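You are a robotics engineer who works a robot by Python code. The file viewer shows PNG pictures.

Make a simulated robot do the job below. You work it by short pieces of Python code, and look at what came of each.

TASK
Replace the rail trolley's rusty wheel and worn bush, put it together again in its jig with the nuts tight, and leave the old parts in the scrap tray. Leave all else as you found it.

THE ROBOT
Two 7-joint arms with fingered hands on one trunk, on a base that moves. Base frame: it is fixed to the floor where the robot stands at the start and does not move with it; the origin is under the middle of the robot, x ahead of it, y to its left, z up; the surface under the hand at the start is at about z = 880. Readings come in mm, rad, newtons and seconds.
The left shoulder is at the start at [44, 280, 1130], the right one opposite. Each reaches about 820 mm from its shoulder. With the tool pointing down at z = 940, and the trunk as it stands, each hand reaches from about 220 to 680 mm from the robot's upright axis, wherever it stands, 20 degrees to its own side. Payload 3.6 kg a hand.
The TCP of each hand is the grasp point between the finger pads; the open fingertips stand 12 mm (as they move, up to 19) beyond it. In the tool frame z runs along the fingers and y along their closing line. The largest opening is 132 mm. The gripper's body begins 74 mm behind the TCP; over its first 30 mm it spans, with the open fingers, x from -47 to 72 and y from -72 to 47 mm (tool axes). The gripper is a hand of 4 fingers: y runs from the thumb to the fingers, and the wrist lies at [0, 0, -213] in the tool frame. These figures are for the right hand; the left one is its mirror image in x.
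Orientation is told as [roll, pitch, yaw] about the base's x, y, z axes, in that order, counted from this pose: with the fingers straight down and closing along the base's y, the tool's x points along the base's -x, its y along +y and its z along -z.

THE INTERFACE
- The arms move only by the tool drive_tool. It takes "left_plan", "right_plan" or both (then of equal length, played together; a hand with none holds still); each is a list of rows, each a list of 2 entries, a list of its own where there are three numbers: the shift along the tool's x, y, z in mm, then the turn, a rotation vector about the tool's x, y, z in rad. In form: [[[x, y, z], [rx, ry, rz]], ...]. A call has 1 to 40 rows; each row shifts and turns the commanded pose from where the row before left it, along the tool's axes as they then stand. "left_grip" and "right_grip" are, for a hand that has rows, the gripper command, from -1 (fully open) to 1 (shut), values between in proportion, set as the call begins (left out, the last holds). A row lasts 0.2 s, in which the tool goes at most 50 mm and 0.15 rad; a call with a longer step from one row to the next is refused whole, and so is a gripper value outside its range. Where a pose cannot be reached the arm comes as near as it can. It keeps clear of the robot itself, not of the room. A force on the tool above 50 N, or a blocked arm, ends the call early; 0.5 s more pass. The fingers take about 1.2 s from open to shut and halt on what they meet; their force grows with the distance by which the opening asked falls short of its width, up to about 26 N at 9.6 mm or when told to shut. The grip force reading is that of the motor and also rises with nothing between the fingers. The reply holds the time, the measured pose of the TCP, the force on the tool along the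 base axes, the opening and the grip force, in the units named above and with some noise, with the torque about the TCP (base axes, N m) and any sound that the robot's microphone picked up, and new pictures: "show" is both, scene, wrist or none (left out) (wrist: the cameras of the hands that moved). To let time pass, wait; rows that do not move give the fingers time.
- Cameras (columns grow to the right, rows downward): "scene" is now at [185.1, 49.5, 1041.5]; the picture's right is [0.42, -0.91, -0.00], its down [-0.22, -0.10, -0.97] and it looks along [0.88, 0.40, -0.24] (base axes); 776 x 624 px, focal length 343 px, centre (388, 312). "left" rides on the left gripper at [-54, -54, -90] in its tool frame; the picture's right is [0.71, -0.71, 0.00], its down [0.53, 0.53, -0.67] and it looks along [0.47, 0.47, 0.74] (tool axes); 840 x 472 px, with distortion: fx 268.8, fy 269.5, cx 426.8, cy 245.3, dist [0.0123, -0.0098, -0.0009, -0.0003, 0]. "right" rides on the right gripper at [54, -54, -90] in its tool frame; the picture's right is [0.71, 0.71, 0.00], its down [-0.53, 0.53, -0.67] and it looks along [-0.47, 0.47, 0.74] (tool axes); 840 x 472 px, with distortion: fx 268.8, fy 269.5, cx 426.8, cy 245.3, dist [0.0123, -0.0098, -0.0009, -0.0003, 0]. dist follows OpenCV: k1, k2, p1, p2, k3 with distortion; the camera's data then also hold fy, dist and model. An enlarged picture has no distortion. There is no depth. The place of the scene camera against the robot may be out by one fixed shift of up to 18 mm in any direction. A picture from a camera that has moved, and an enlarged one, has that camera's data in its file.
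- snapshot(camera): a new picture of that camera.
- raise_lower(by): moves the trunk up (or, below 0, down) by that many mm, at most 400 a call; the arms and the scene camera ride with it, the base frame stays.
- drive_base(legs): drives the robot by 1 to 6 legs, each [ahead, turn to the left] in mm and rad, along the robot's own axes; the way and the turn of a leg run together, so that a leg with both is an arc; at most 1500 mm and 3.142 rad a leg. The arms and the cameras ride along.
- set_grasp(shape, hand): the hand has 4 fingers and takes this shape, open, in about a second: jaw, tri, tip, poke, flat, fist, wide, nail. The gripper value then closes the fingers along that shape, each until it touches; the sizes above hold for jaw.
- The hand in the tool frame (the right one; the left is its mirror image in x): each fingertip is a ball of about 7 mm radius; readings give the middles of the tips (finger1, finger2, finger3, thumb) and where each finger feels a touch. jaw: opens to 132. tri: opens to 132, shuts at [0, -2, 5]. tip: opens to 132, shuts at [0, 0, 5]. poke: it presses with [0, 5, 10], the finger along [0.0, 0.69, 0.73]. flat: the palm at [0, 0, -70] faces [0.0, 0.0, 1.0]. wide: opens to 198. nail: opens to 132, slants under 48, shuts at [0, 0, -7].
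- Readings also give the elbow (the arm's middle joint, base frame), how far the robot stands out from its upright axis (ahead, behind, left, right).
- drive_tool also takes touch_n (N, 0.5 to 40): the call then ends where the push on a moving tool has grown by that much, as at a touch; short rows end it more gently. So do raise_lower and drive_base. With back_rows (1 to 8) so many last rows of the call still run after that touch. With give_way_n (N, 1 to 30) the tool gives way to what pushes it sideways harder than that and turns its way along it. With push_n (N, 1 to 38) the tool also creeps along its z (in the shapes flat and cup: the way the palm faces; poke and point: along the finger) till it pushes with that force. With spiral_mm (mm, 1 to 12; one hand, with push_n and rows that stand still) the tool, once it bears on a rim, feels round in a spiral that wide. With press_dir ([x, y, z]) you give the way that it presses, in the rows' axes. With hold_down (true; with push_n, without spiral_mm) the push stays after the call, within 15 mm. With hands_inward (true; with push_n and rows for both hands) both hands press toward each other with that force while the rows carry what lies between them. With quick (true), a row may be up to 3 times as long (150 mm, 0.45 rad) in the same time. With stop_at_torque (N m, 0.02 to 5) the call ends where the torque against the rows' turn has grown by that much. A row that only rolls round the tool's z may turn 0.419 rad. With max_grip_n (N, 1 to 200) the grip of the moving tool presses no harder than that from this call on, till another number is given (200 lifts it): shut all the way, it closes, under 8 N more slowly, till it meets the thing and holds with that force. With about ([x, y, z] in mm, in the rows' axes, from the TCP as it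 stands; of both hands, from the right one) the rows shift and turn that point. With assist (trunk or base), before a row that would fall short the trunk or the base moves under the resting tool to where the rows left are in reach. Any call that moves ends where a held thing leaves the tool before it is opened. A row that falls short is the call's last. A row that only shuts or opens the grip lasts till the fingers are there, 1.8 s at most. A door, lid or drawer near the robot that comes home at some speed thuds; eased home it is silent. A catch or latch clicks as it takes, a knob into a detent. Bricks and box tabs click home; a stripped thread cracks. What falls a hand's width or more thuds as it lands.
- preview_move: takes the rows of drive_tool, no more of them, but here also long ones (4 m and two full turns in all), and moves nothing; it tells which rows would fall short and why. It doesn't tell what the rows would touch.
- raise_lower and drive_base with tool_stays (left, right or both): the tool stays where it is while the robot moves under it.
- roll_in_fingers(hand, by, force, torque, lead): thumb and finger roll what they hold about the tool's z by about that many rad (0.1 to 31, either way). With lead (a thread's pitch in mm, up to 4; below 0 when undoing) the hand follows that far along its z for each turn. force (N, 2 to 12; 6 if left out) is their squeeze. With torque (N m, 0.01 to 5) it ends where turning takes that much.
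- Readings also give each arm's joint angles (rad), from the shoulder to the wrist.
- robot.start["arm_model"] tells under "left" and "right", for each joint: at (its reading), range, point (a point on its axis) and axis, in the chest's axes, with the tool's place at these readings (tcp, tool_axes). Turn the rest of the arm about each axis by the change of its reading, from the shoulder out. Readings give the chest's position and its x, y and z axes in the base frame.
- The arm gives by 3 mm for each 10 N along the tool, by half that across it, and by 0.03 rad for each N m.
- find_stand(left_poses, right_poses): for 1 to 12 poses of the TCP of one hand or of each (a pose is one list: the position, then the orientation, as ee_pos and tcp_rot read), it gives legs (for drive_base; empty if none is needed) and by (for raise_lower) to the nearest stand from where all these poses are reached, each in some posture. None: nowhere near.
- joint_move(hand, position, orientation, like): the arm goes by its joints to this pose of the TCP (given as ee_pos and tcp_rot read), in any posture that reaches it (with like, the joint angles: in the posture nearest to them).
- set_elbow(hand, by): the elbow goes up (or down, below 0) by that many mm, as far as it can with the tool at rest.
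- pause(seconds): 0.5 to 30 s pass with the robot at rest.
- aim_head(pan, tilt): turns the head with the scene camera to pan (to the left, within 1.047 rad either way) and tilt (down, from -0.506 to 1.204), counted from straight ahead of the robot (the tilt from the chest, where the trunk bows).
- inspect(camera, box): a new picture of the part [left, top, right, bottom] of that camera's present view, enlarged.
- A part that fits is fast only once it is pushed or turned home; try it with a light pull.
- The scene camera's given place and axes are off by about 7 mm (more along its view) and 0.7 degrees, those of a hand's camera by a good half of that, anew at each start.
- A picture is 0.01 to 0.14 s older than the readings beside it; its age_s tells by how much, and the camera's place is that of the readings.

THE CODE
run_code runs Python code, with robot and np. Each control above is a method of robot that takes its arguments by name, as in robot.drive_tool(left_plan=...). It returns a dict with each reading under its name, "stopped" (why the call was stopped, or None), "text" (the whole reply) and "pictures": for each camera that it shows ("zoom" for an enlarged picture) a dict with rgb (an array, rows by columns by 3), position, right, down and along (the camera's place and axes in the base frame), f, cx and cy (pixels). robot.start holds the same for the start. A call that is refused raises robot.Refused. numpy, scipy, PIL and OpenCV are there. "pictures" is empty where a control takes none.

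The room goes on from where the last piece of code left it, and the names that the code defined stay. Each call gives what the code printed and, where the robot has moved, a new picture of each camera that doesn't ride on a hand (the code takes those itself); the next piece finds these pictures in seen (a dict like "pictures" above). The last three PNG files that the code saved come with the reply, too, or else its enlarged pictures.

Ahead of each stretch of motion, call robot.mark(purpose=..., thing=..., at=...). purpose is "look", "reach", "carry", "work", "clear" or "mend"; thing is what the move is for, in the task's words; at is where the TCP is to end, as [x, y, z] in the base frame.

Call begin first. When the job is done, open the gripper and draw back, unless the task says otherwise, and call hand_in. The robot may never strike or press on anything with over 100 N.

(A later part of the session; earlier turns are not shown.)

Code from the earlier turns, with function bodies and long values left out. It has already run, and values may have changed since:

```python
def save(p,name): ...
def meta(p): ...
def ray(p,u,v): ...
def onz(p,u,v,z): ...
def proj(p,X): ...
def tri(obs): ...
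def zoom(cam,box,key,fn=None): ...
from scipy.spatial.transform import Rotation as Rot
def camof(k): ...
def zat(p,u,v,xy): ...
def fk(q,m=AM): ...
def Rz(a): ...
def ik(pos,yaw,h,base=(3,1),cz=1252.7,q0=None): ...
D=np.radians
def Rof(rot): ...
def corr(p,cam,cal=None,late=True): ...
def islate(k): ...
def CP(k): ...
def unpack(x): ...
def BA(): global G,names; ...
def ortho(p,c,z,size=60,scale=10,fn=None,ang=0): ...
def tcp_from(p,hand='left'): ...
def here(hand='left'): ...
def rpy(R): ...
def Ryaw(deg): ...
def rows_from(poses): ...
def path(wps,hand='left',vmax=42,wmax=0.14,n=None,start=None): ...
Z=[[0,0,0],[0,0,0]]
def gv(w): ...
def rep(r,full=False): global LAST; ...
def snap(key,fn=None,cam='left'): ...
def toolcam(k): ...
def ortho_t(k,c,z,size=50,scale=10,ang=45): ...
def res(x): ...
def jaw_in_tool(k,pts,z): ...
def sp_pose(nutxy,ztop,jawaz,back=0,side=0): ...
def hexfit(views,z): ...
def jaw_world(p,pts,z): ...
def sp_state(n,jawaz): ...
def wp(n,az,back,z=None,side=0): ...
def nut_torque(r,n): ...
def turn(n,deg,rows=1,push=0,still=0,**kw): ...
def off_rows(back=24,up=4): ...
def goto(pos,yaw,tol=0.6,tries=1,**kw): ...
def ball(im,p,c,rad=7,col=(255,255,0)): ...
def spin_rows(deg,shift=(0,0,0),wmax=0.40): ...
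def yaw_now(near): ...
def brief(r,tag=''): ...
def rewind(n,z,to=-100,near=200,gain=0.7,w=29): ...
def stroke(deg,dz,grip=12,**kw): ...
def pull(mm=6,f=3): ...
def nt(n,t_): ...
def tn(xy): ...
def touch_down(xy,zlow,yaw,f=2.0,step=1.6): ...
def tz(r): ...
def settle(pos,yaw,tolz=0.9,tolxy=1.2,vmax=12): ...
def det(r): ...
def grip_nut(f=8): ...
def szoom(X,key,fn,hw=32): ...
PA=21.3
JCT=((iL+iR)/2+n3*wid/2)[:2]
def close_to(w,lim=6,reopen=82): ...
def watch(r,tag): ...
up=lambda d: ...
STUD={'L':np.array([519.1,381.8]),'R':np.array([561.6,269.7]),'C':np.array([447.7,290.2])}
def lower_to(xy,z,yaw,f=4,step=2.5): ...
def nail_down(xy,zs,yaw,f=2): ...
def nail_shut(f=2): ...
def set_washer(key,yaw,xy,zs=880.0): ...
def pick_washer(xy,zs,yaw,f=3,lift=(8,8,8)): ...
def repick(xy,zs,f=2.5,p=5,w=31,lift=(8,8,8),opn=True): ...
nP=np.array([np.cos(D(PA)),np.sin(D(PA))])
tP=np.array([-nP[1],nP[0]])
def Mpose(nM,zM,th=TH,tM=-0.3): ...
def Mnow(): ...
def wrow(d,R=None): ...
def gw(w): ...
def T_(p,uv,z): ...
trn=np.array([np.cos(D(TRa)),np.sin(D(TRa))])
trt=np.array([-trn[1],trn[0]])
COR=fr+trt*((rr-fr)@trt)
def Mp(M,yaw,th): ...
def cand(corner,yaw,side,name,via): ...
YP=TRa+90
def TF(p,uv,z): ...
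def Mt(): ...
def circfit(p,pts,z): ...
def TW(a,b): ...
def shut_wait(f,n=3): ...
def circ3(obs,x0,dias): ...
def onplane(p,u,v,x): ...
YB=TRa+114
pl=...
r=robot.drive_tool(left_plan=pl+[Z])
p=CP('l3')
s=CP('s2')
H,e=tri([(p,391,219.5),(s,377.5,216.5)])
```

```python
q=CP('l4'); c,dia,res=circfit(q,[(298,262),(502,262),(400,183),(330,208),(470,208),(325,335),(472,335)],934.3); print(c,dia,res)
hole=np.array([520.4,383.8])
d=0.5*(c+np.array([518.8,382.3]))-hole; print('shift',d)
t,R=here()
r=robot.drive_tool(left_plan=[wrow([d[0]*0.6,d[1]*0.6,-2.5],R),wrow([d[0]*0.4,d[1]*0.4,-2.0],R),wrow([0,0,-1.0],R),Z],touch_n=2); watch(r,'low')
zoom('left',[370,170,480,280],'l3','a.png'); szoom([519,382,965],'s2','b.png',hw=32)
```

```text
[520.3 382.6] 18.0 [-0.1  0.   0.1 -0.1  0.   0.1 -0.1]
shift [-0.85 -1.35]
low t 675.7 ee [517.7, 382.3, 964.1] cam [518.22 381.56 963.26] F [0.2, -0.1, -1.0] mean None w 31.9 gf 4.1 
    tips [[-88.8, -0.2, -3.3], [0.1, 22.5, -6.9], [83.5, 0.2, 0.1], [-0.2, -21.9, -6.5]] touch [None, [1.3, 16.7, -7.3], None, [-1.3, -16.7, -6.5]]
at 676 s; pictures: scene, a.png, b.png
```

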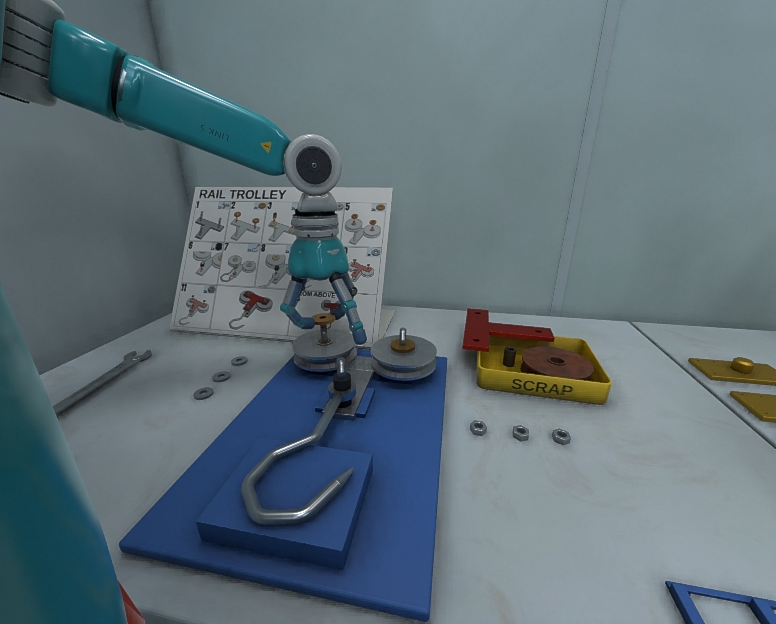

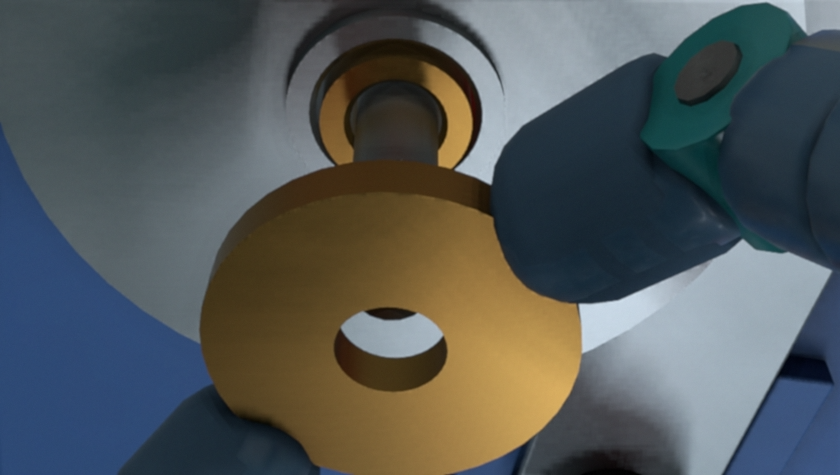

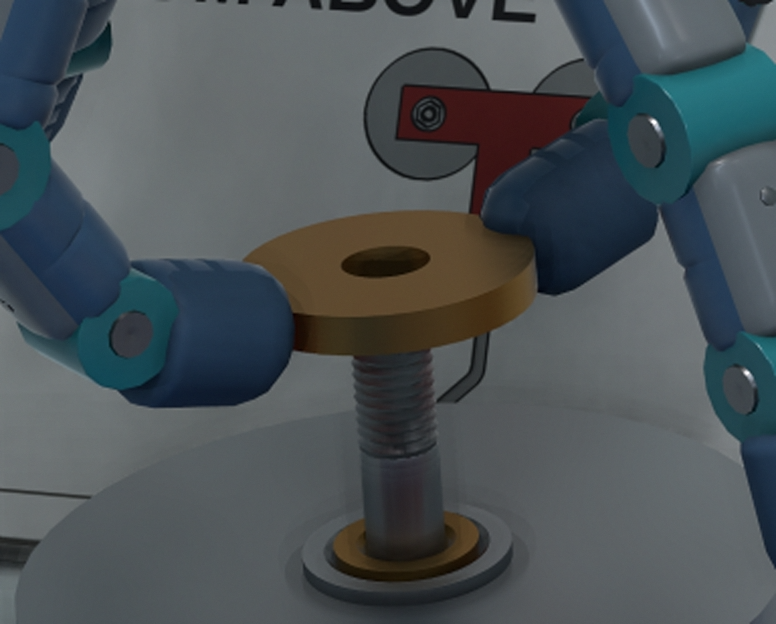

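```python
t,R=here()
r=robot.drive_tool(left_plan=[wrow([0,0,-1.5],R)]*4+[wrow([0,0,-2.5],R)]*2,touch_n=2); watch(r,'low')
zoom('left',[370,170,480,310],'l3','a.png'); szoom([519,382,955],'s2','b.png',hw=32)
```

```text
low t 677.3 ee [517.3, 381.7, 952.6] cam [517.48 380.14 953.22] F [-0.3, 0.5, 0.1] mean None w 30.6 gf 3.5 
    tips [[-88.8, -0.2, -3.3], [-0.3, 21.0, -7.5], [83.5, 0.2, 0.1], [0.8, -23.3, -6.0]] touch [None, [1.0, 15.8, -7.1], None, [-1.2, -18.3, -6.3]]
at 677 s; pictures: scene, a.png, b.png
```

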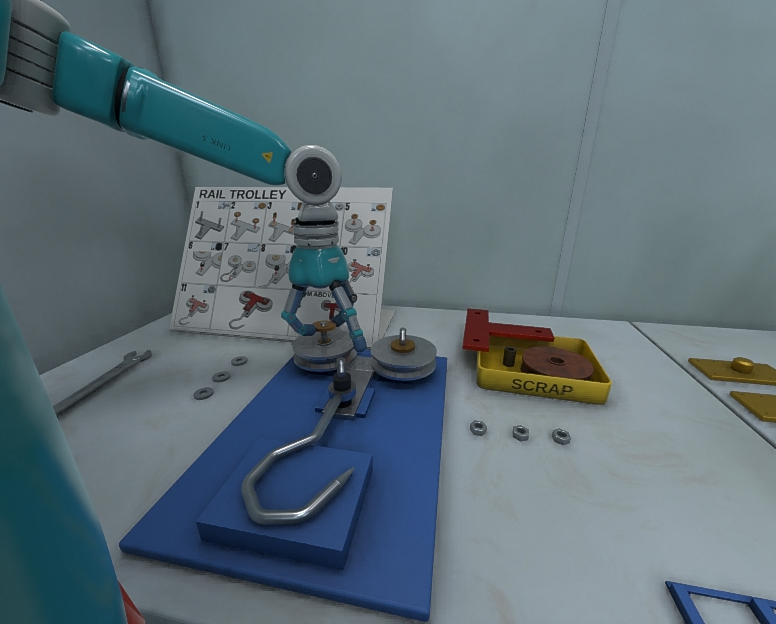

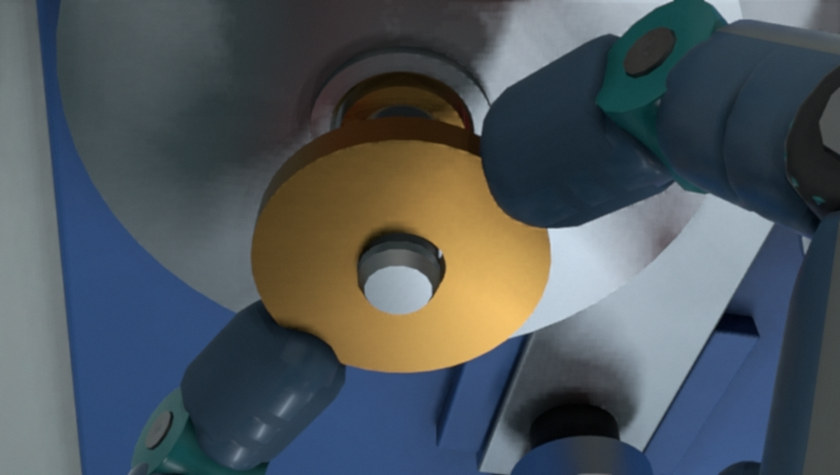

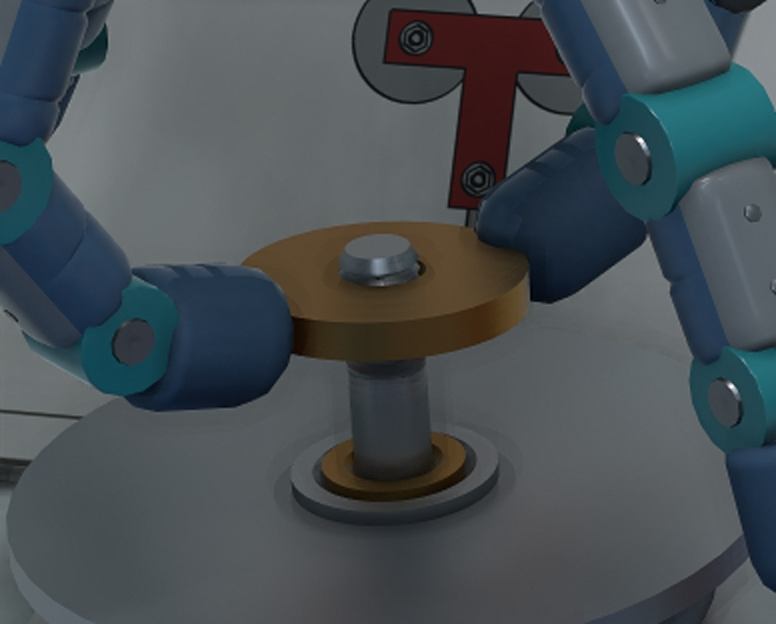

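```python
t,R=here()
r=robot.drive_tool(left_plan=[wrow([0.3,0.1,-4.5],R)]*3+[wrow([0,0,-2.2],R)]*4,touch_n=2.5); watch(r,'low')
robot.mark(purpose='clear',thing='upper brass washer',at=[519,382,985])
r=robot.drive_tool(left_plan=[Z],left_grip=gv(46),max_grip_n=10); watch(r,'open')
zoom('left',[350,190,500,340],'l3','a.png'); szoom([519,382,945],'s2','b.png',hw=40)
```

```text
low t 679.2 ee [518.3, 381.4, 930.5] cam [519.23 380.54 929.57] F [0.2, 0.2, 0.8] mean None w 30.5 gf 3.7 
    tips [[-88.8, -0.2, -3.3], [-0.3, 21.0, -7.5], [83.5, 0.2, 0.1], [0.2, -21.8, -7.3]] touch [None, [1.2, 17.3, -7.1], None, [-1.2, -16.7, -7.3]]
open t 680.7 ee [518.0, 381.6, 930.2] cam [519.04 380.78 929.22] F [0.8, -0.9, -0.4] mean [-0.03, 0.36, 0.53] w 48.1 gf 0.0 
    tips [[-91.6, 0.8, -5.8], [0.0, 29.8, -6.7], [96.4, 0.7, -8.7], [0.6, -30.7, -7.2]] touch None
at 681 s; pictures: scene, a.png, b.png
```

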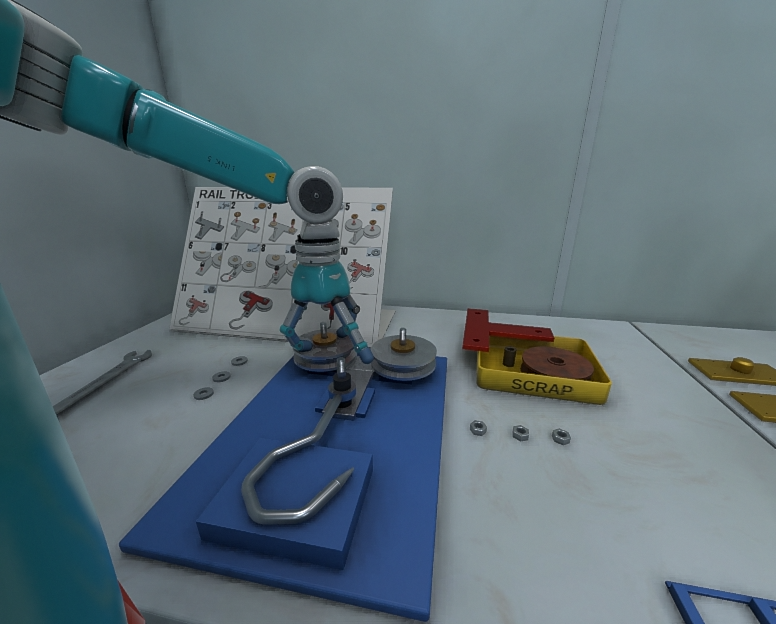

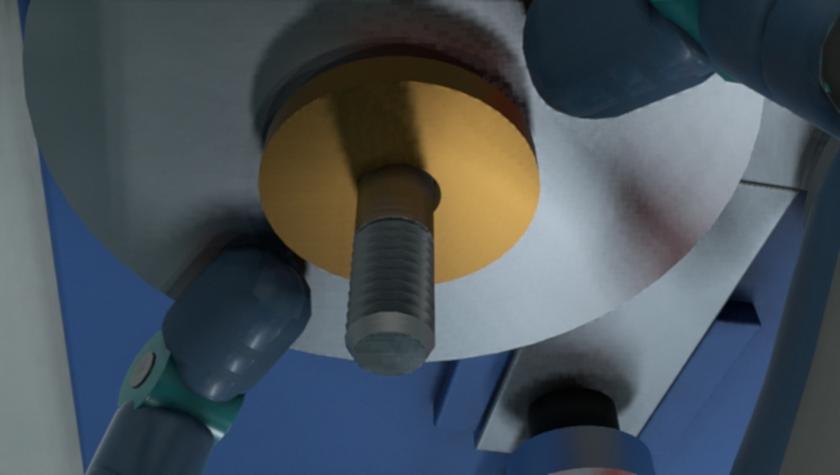

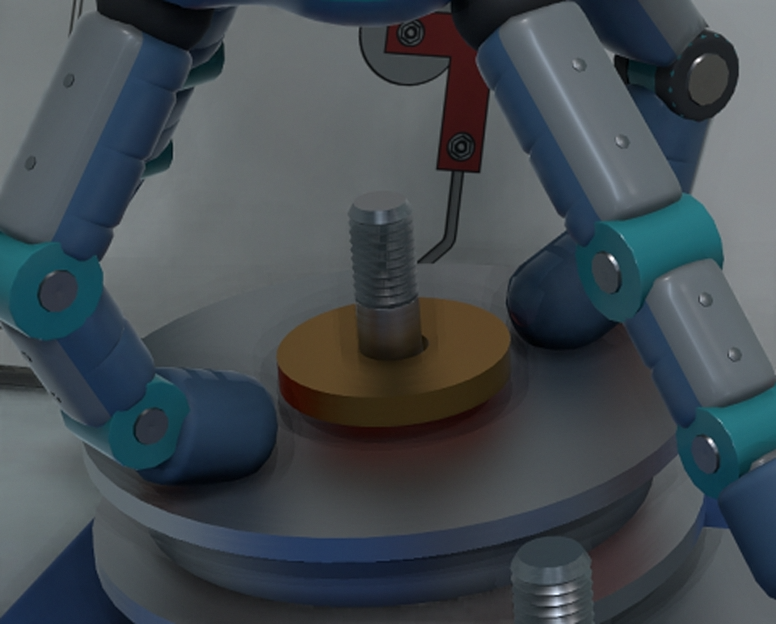

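```python
THP=D(10.7)
def PM(a,b,z,th=THP): return Mp(np.r_[TW(a,b),z],YP,th)
print(PM(124.8,143.5,904.2))
robot.mark(purpose='reach',thing='top plate',at=PM(124.6,143.8,904.2).round(0).tolist())
pl=path([([519,381.5,950],77),([519,381.5,972],77),([560,350,1003],83,0,D(2)),(PM(110,150,990),YP-2,0,D(9)),(PM(124.6,143.8,948),YP,0,THP)],vmax=38)
print(len(pl),robot.preview_move(left_plan=pl)['text'])
r=robot.drive_tool(left_plan=pl+[Z],left_grip=gv(47)); watch(r,'over'); print(Mt())
snap('l2','a.png'); szoom(np.r_[TW(124,140),925],'s2','b.png',hw=70)
```

```text
[730.25 179.85 897.81]
13 every row is in reach
left fingertips at the last pose, as now bent (base frame): [[702.0, 268.0, 932.0], [700.0, 173.0, 951.0], [757.0, 93.0, 971.0], [757.0, 191.0, 951.0]]
over t 683.9 ee [727.9, 181.5, 943.2] cam [727.63 180.28 943.13] F [-0.4, 0.0, 0.6] mean None w 48.1 gf 0.1 
    tips [[-90.9, -1.0, -5.6], [0.0, 29.8, -6.7], [96.4, 0.7, -8.7], [0.6, -30.7, -7.2]] touch None
(array([122.5, 144.7, 949.5]), array([  0.2,  11. , 107.4]))
at 684 s; pictures: scene, a.png, b.png
```

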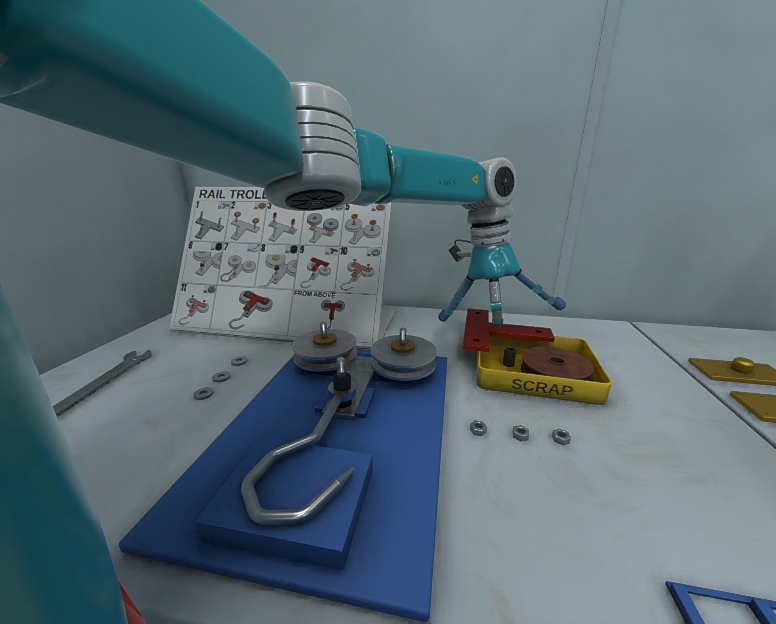

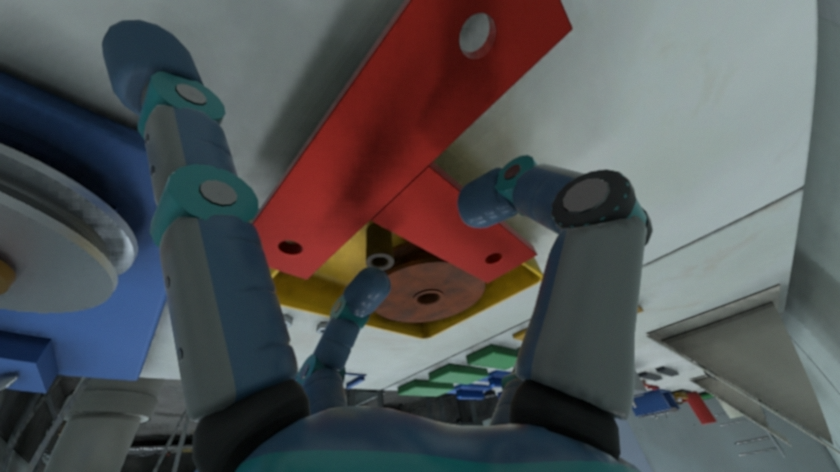

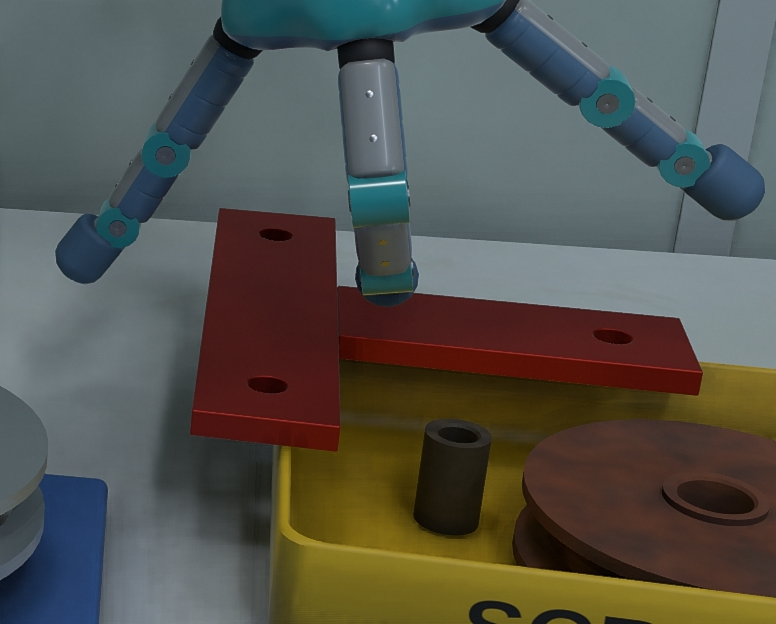

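```python
p=CP('l2'); s=CP('s2')
for nm,a,b in [('far',(477,34),(276,234)),('near',(290,247),(267,384.5)),('C',(493,258),(613,337))]:
    X,e=tri([(p,*a),(s,*b)]); d=X[:2]-COR
    print(nm,X,e,'tray',round(d@trn,1),round(d@trt,1),'hand@923',TF(p,a,923),'scene@923',TF(s,b,923))
print('inner corners',TF(p,(432,166),923),TF(p,(372,221),923),'end',TF(p,(536,253),923),TF(p,(487,282),923), TF(s,(680,319),923),TF(s,(701,373),923))
print(Mt())
```

```text
far [776.2  229.76 924.46] [0.5, 0.5] tray 183.6 176.1 hand@923 [183.6 176.1] scene@923 [187.9 175.6]
near [662.56 193.84 924.33] [0.1, 0.1] tray 64.4 175.9 hand@923 [ 62.8 175.5] scene@923 [ 67.3 175.8]
C [748.74 116.23 924.34] [0.5, 0.5] tray 123.4 76.0 hand@923 [122.7  74.9] scene@923 [127.4  75. ]
inner corners [143.7 153.9] [102.9 154.2] end [143.1  55. ] [103.4  53.6] [146.9  53.1] [107.3  53.7]
(array([122.5, 144.7, 949.5]), array([  0.2,  11. , 107.4]))
at 684 s; pictures: none, as the robot has not moved
```

```python
pl=path([(PM(123.6,143.0,932),YP,0,THP),(PM(123.6,143.0,916),YP,0,THP)],vmax=5,n=8)
r=robot.drive_tool(left_plan=pl,touch_n=3); watch(r,'down'); print(Mt())
zoom('left',[320,140,540,330],'l3','a.png'); szoom(np.r_[TW(124,140),915],'s2','b.png',hw=70)
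```

```text
down t 686.0 ee [730.2, 180.4, 910.6] cam [730.17 180.41 909.62] F [0.5, -1.1, -0.2] mean None w 48.1 gf 0.0 
    tips [[-91.9, 0.4, -6.4], [0.0, 29.8, -6.7], [96.4, 0.7, -8.7], [0.6, -30.7, -7.2]] touch None
(array([124.9, 144.1, 916. ]), array([ -0.3,  10.9, 107.2]))
at 686 s; pictures: scene, a.png, b.png
```

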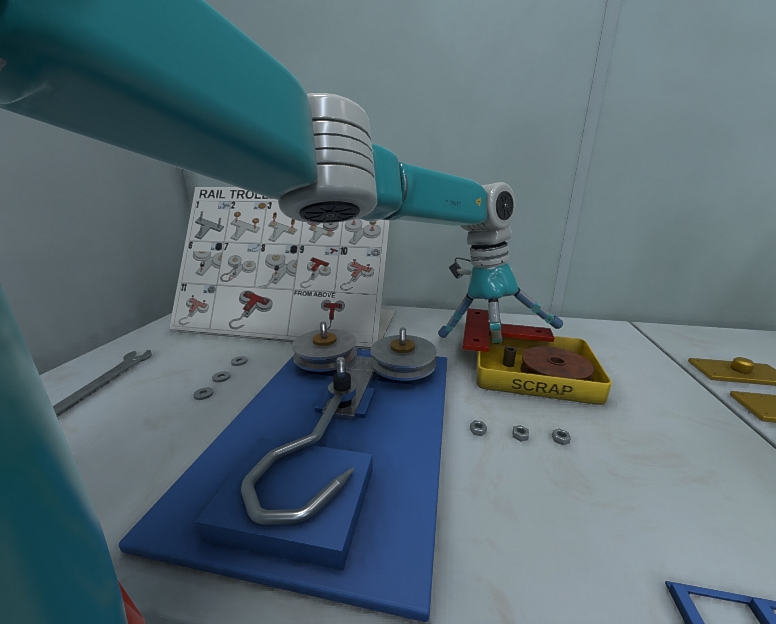

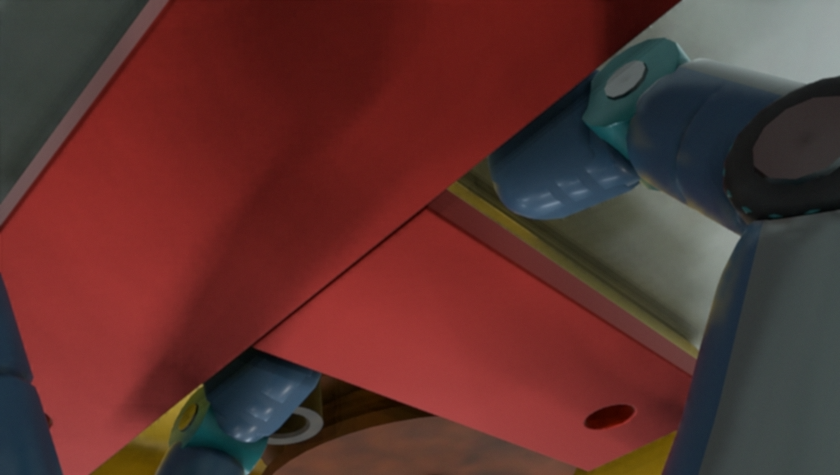

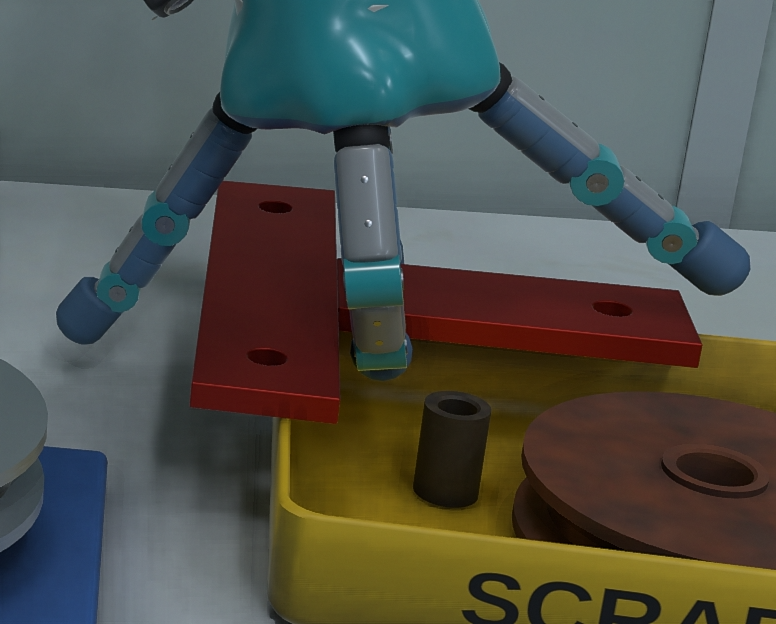

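```python
t,R=here()
r=robot.drive_tool(left_plan=[wrow(np.r_[-0.15*trt,-2.8],R)]*3+[wrow([0,0,-1.5],R)]*2,touch_n=3); watch(r,'down'); print(Mt())
zoom('left',[320,140,540,330],'l3','a.png'); szoom(np.r_[TW(124,140),915],'s2','b.png',hw=70)
```

```text
down t 687.3 ee [730.9, 179.3, 899.1] cam [730.93 179.05 898.6 ] F [0.7, -0.2, 0.6] mean None w 48.1 gf 0.0 
    tips [[-91.9, 0.4, -6.4], [0.0, 29.8, -6.7], [96.4, 0.7, -8.7], [0.6, -30.7, -7.2]] touch [None, None, [90.2, 0.1, -7.6], None]
(array([125.2, 142.6, 905. ]), array([ -0.4,  10.9, 107.1]))
at 687 s; pictures: scene, a.png, b.png
```

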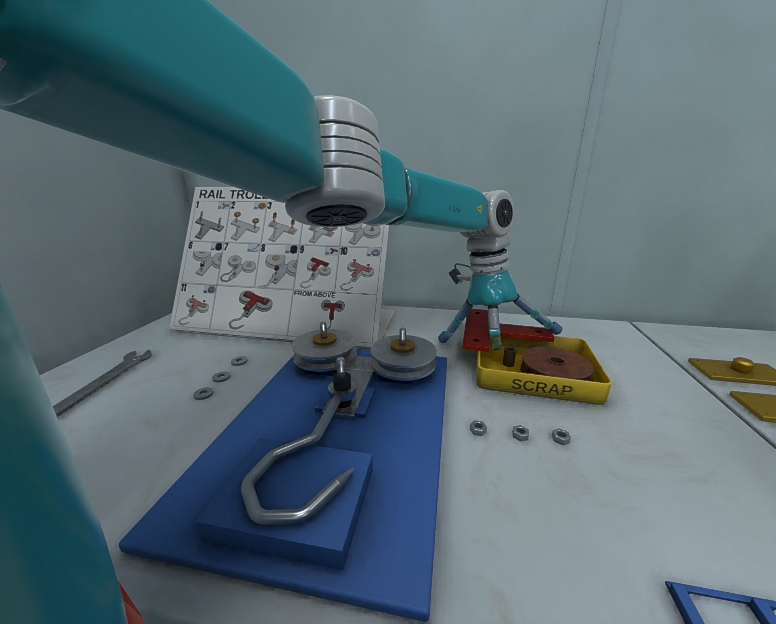

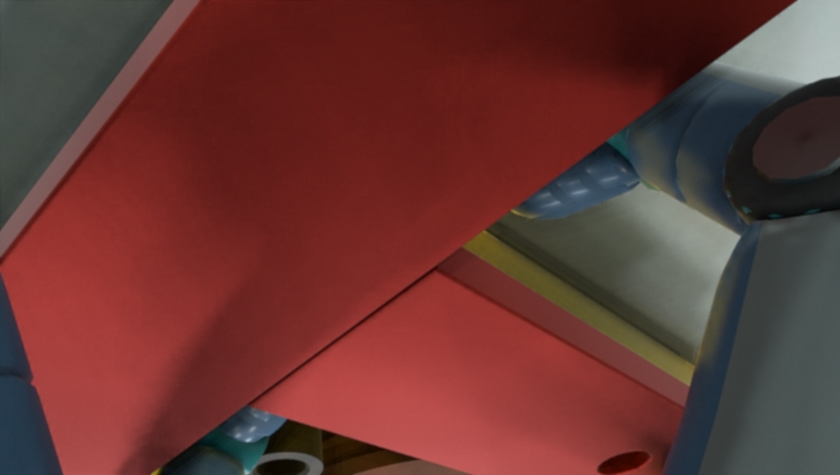

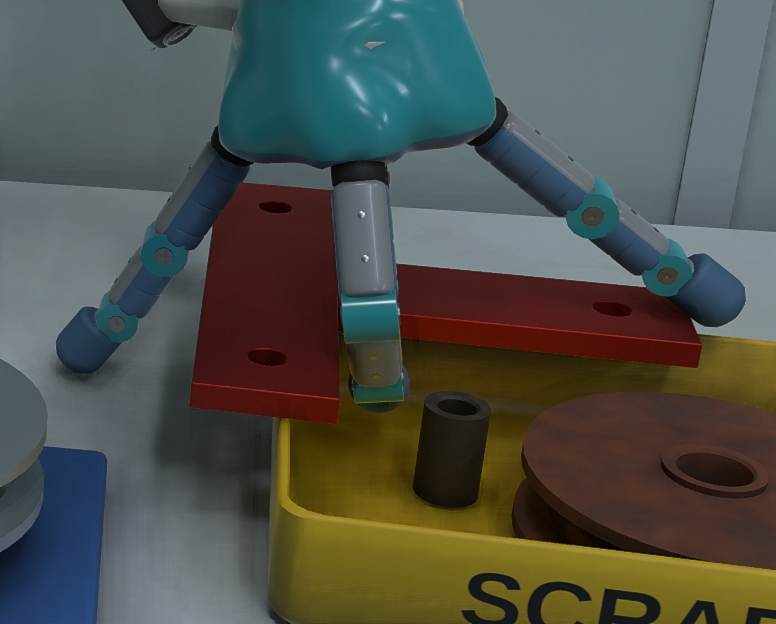

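```python
r=robot.drive_tool(left_plan=[Z,Z],left_grip=gv(11),max_grip_n=7); watch(r,'close'); print(Mt())
zoom('left',[320,140,540,330],'l3','a.png'); szoom(np.r_[TW(124,140),915],'s2','b.png',hw=70)
```

```text
close t 689.0 ee [731.2, 179.1, 899.0] cam [731.27 178.8  898.49] F [0.1, -1.6, 0.4] mean [-0.21, -0.66, 0.35] w 13.3 gf 5.1 
    tips [[-88.8, -0.2, -3.2], [-0.6, 10.0, -9.1], [94.8, 0.2, -8.5], [0.4, -13.0, -7.7]] touch [[-89.8, -0.3, 2.3], [1.5, 22.1, -16.2], [89.6, -0.4, -7.8], [0.7, -18.4, -16.3]]
(array([125.4, 142.2, 904.9]), array([ -0.5,  10.9, 107.1]))
at 689 s; pictures: scene, a.png, b.png
```

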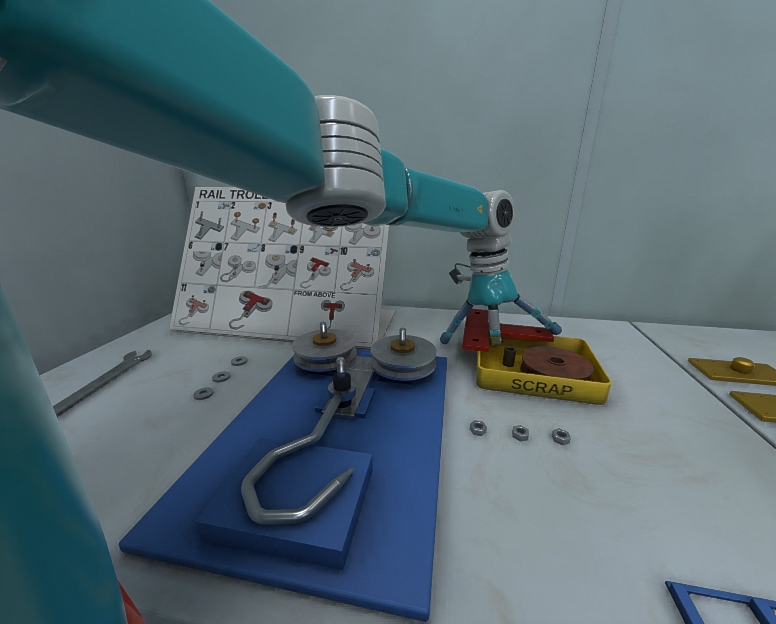

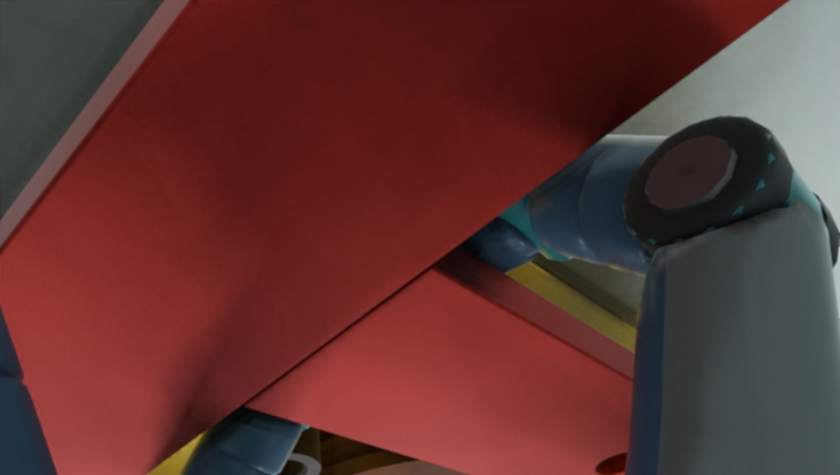

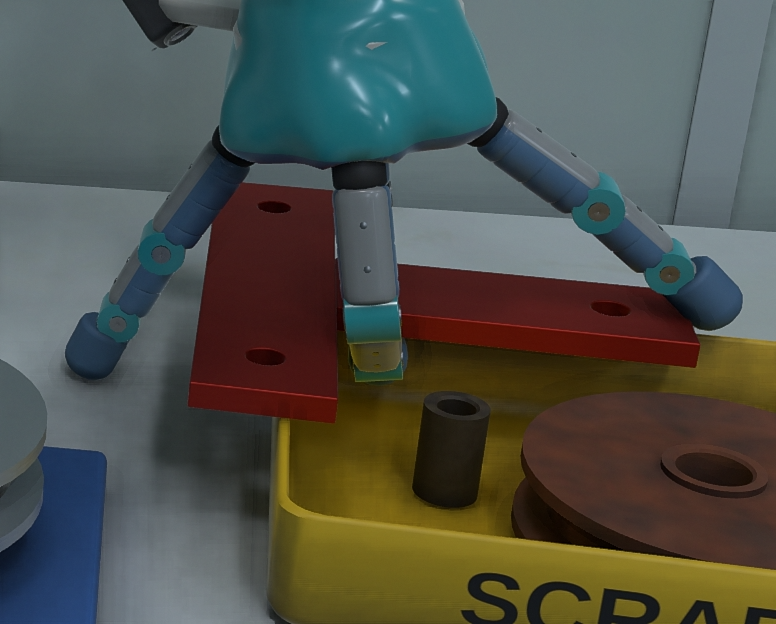

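```python
robot.mark(purpose='carry',thing='top plate',at=Mpose(-31.6,936,THP).round(0).tolist())
t,R=here()
r=robot.drive_tool(left_plan=[wrow(np.r_[0.1*trn,1.5],R)]*3+[wrow([0,0,3],R)]*3+[wrow([0,0,4],R)]*3+[wrow([0,0,2],R)],touch_n=12); watch(r,'lift'); print(Mt())
snap('l3','a.png'); szoom(np.r_[TW(124,140),930],'s2','b.png',hw=70)
```

```text
lift t 691.6 ee [731.6, 178.7, 927.5] cam [732.56 179.06 927.45] F [-1.0, -0.1, -5.6] mean None w 9.4 gf 0.0 
    tips [[-92.3, -0.2, -5.7], [-0.1, 12.0, -7.3], [94.5, 0.3, -7.0], [0.4, -12.9, -6.6]] touch [None, [1.0, 22.4, -13.9], [89.0, 0.1, -3.5], [1.0, -17.8, -11.6]]
(array([126.8, 142. , 933.8]), array([ -0.1,  10.5, 107.2]))
at 692 s; pictures: scene, a.png, b.png
```

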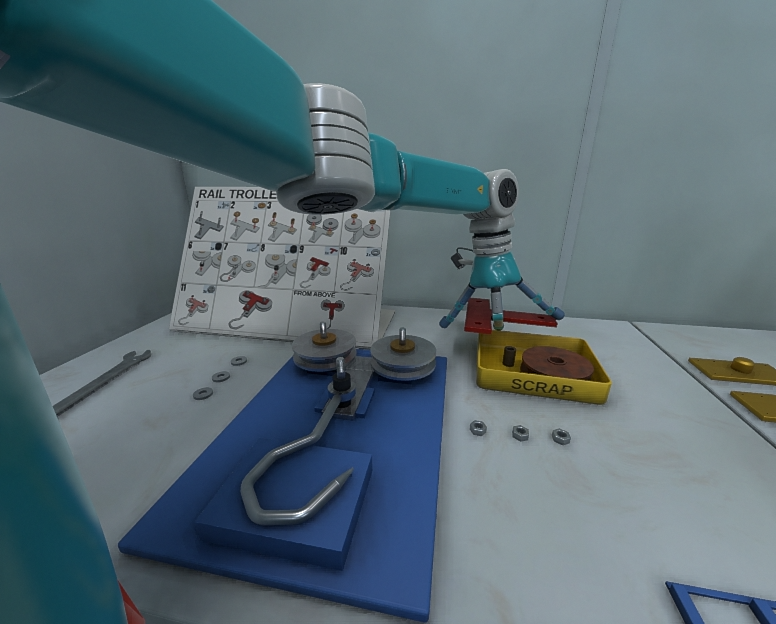

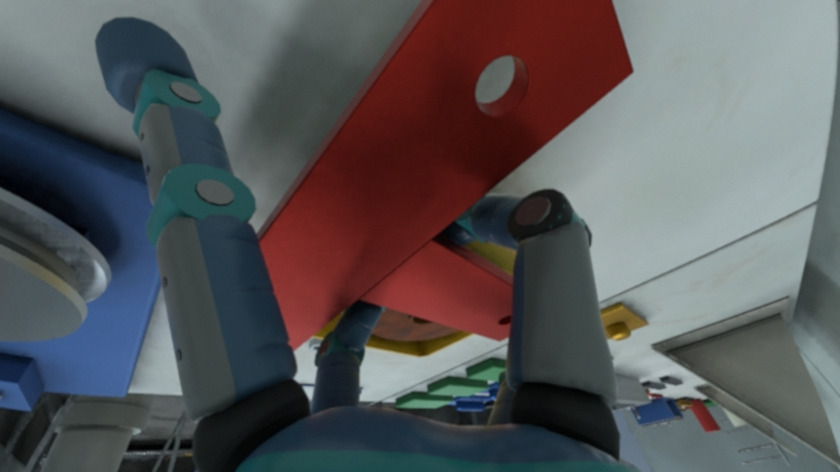

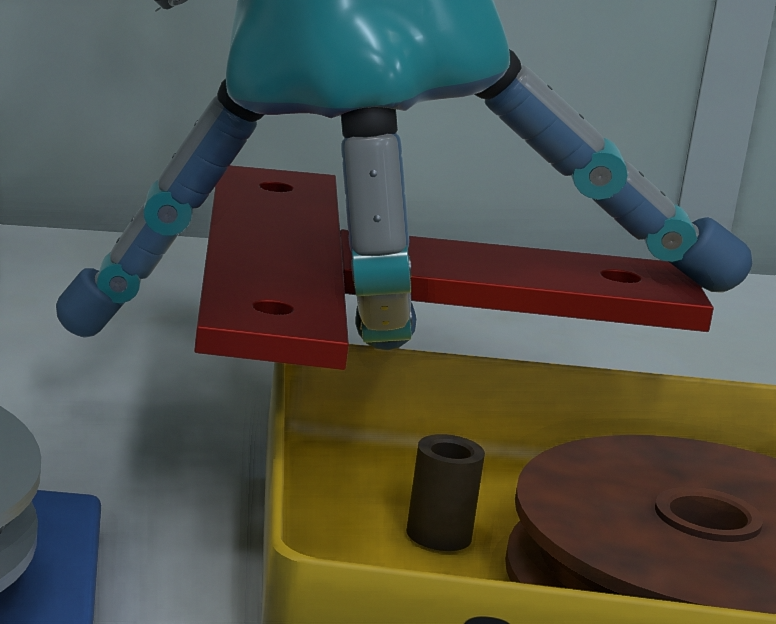

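```python
s=corr(seen['scene'],'scene')
for uv in [(381,345),(396,310),(170,331)]: X=onz(s,*uv,880); print(X,tn(X[:2]))
print('now',tn(here()[0][:2]),'studs M',tn(Mpose(-31.6,990,THP)[:2]))
M0=here()[0]
W=[(M0+np.array([-3,-1,25]),YP,0,THP),(np.r_[nt(690,-85),992],YP-12,0,THP),(np.r_[nt(620,10),1000],60,0,THP),(Mpose(-31.6,1002,THP),PA+3,0,THP),(Mpose(-31.6,985,THP),PA,0,THP)]
pl=path(W,vmax=18,wmax=0.085); print(len(pl),robot.preview_move(left_plan=pl)['text'])
# sweep of plate corners and front tip
t,R=here(); mx=[]
for sh,rv in pl:
    t=t+R@np.array(sh); R=R@Rot.from_rotvec(rv).as_matrix(); y=rpy(R)[2]; u=np.array([np.cos(y),np.sin(y)]); v=np.array([-u[1],u[0]])
    pts=[t[:2]+55*u+82*v,t[:2]+55*u-82*v,t[:2]+103*u]
    print(np.round(t),round(np.degrees(y)),[tn(q).round().tolist() for q in pts])
```

```text
[639.93 359.32 880.  ] [727.43  97.25]
[804.48 426.26 880.  ] [905.08  98.6 ]
[467.67 746.83 880.  ] [710.67 520.99]
now [ 746.85 -104.49] studs M [590.53 102.93]
24 every row is in reach
left fingertips at the last pose, as now bent (base frame): [[594.0, 347.0, 965.0], [505.0, 325.0, 983.0], [424.0, 280.0, 1000.0], [514.0, 301.0, 982.0]]
[732. 179. 933.] 107 [[669.0, -44.0], [833.0, -56.0], [754.0, -2.0]]
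[731. 178. 948.] 107 [[667.0, -44.0], [831.0, -56.0], [752.0, -2.0]]
[724. 178. 963.] 107 [[661.0, -41.0], [825.0, -55.0], [747.0, -0.0]]
[711. 177. 974.] 104 [[652.0, -34.0], [815.0, -55.0], [740.0, 4.0]]
[697. 177. 983.] 101 [[642.0, -25.0], [804.0, -55.0], [732.0, 8.0]]
[682. 176. 990.] 98 [[632.0, -15.0], [791.0, -55.0], [723.0, 12.0]]
[665. 177. 993.] 93 [[623.0, -4.0], [778.0, -55.0], [716.0, 16.0]]
[649. 181. 995.] 89 [[616.0, 11.0], [767.0, -53.0], [710.0, 23.0]]
[635. 188. 997.] 84 [[612.0, 27.0], [758.0, -49.0], [707.0, 32.0]]
[622. 197. 998.] 80 [[610.0, 43.0], [749.0, -44.0], [705.0, 40.0]]
[609. 206. 999.] 75 [[609.0, 60.0], [741.0, -38.0], [704.0, 49.0]]
[597. 216. 999.] 71 [[609.0, 75.0], [733.0, -32.0], [703.0, 58.0]]
[ 586.  226. 1000.] 66 [[610.0, 91.0], [725.0, -27.0], [702.0, 65.0]]
[ 576.  236. 1000.] 61 [[612.0, 104.0], [717.0, -22.0], [701.0, 72.0]]
[ 566.  245. 1000.] 57 [[614.0, 117.0], [708.0, -17.0], [700.0, 78.0]]
[ 556.  256. 1000.] 52 [[616.0, 131.0], [700.0, -10.0], [699.0, 85.0]]
[ 546.  267. 1000.] 48 [[619.0, 145.0], [691.0, -3.0], [698.0, 92.0]]
[536. 279. 999.] 43 [[623.0, 158.0], [683.0, 5.0], [697.0, 99.0]]
[527. 291. 999.] 39 [[626.0, 170.0], [674.0, 13.0], [696.0, 105.0]]
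[520. 301. 998.] 34 [[630.0, 180.0], [665.0, 19.0], [695.0, 110.0]]
[514. 310. 997.] 29 [[635.0, 186.0], [657.0, 24.0], [694.0, 112.0]]
[511. 314. 996.] 25 [[641.0, 188.0], [650.0, 24.0], [693.0, 109.0]]
[511. 314. 985.] 22 [[645.0, 185.0], [646.0, 21.0], [694.0, 104.0]]
[511. 314. 979.] 21 [[646.0, 185.0], [645.0, 21.0], [694.0, 102.0]]
at 692 s; pictures: scene
```

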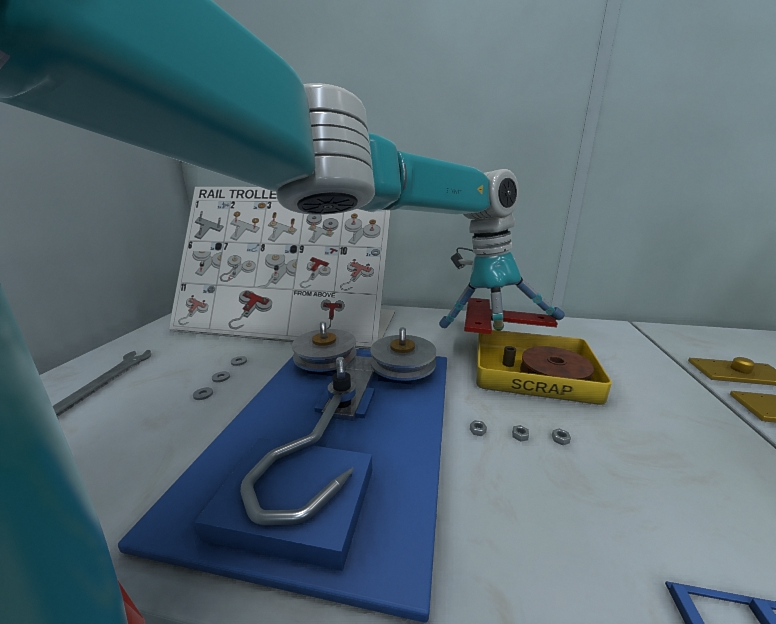

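```python
W=[(M0+np.array([-3,-1,25]),YP,0,THP),(np.r_[nt(690,-85),985],YP-12,0,THP),(np.r_[nt(620,10),992],60,0,THP),(Mpose(-32.5,988,THP,-2),PA+3,0,THP),(Mpose(-32.5,968,THP,-2),PA,0,THP)]
pl=path(W,vmax=18,wmax=0.085); print(len(pl))
r=robot.drive_tool(left_plan=pl+[Z]); watch(r,'over'); print(Mnow())
snap('l2','a.png'); szoom([510,315,965],'s2','b.png',hw=62)
```

```text
23
over t 696.6 ee [509.6, 310.0, 959.3] cam [508.87 310.58 958.34] F [-0.7, 0.0, -6.0] mean None w 9.5 gf 0.5 
    tips [[-92.3, -0.2, -5.7], [-0.4, 12.7, -6.4], [94.5, 0.3, -7.0], [0.3, -12.9, -4.5]] touch [None, [1.1, 23.0, -13.2], [88.7, -0.1, -4.7], [0.3, -17.3, -12.4]]
(array([-34.5,  -2.8, 964.7]), array([ 0.2, 10.5, 21.7]))
at 697 s; pictures: scene, a.png, b.png
```

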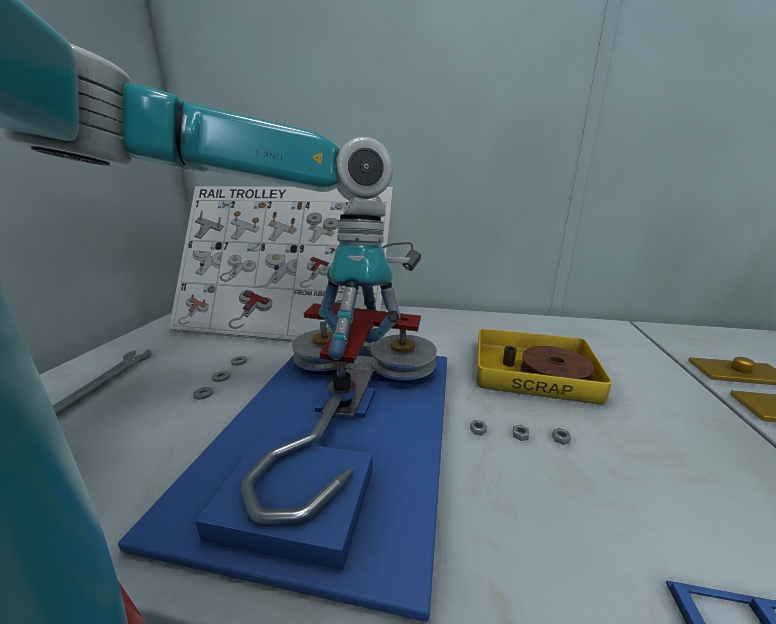

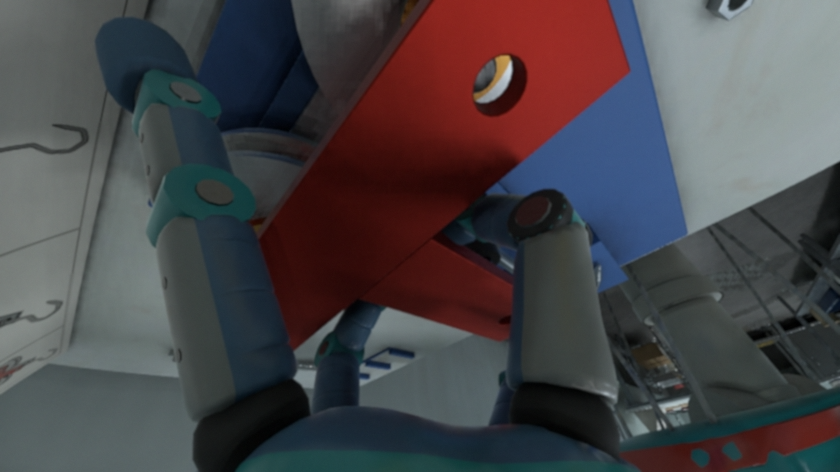

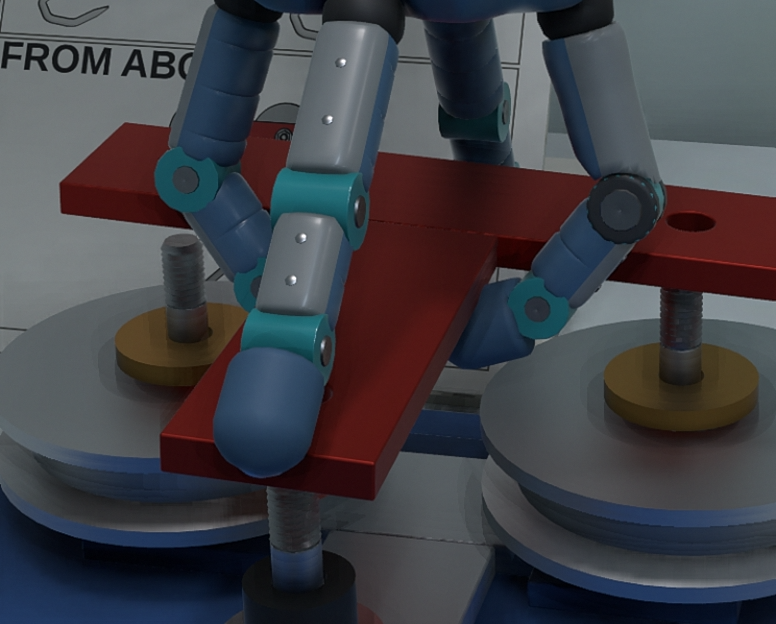

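```python
from scipy.optimize import least_squares
def plfit(obs,x0=None):
    def model(x,q): return x[:3]+Rof(x[3:])@np.array(q,float)
    def res(x): 
        out=[]
        for p,uv,q in obs:
            o,d=ray(p,*uv); X=model(x,q)-o; out+=list(X-d*(X@d))
        return out
    x=least_squares(res,np.r_[JCT,980,0,0,D(PA)] if x0 is None else x0).x
    e=np.linalg.norm(np.array(res(x)).reshape(-1,3),axis=1)
    print('junction',x[:3].round(1),'rpy',np.degrees(x[3:]).round(2),'res',e.round(1))
    for k,q in dict(L=(0,60,-7),R=(0,-60,-7),C=(-100,0,-7)).items():
        X=model(x,q); d=X[:2]-STUD[k]; print('  ',k,X.round(1),'hole-stud n,t',round(d@nP,1),round(d@tP,1))
    return x
s=CP('s2'); p=CP('l2')
so=[(s,(61,182),(-22,82,0)),(s,(61,212),(-22,82,-7)),(s,(125,123),(22,82,0)),(s,(691,222),(0,-60,0)),(s,(497,238),(-22,-20,0)),(s,(162,434),(-122,20,0)),(s,(162,469),(-122,20,-7)),(s,(375,463),(-122,-20,0)),(s,(374,499),(-122,-20,-7))]
ho=[(p,(499,85),(0,-60,0)),(p,(630,70),(-22,-82,0)),(p,(432,238),(-22,-20,0)),(p,(357,299),(-22,20,0)),(p,(505,320),(-100,0,0))]
plfit(so); plfit(ho); x=plfit(so+ho)
print('studs scene',onz(s,180,241,963.7),onz(s,187,333,939.7),onz(s,681,377,939.7),onz(s,298,580,939.7)); print(STUD)
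zoom('left',[455,40,545,125],'l3','a.png'); szoom([561,270,962],'s3','b.png',hw=30); szoom([448,290,962],'s4','c.png',hw=32)
```

```text
junction [513.  294.3 996.6] rpy [25.67 52.55 78.49] res [ 8.   4.6  7.1  4.5  5.5 12.8  8.   8.4 13.8]
   L [ 468.1  329.6 1016.3] hole-stud n,t -66.5 -30.1
   R [565.9 267.6 984.7] hole-stud n,t 3.2 -3.5
   C [529.1 358.2 921.1] hole-stud n,t 100.6 33.8
junction [529.9 314.  977.2] rpy [ 38.54 -41.64 -23.37] res [14.8 10.  11.1  6.6  5.6]
   L [ 520.7  364.3 1009.2] hole-stud n,t -4.9 -16.8
   R [529.1 258.5 953.3] hole-stud n,t -34.4 1.4
   C [ 593.5  281.8 1047.7] hole-stud n,t 132.7 -60.8
junction [ 505.9  284.6 1017.5] rpy [27.91 59.56 90.86] res [ 1.5  9.3 19.7 21.  10.2 17.1  5.6  9.  11.6 20.7 21.4 18.5 47.9 80.1]
   L [ 455.7  313.4 1034.8] hole-stud n,t -83.9 -40.7
   R [ 562.5  266.5 1006.4] hole-stud n,t -0.3 -3.3
   C [508.3 340.6 934.4] hole-stud n,t 74.8 24.9
studs scene [518.27 382.42 963.7 ] [518.03 382.19 939.7 ] [561.3  269.83 939.7 ] [446.9 289.5 939.7]
{'L': array([519.1, 381.8]), 'R': array([561.6, 269.7]), 'C': array([447.7, 290.2])}
at 697 s; pictures: a.png, b.png, c.png
```

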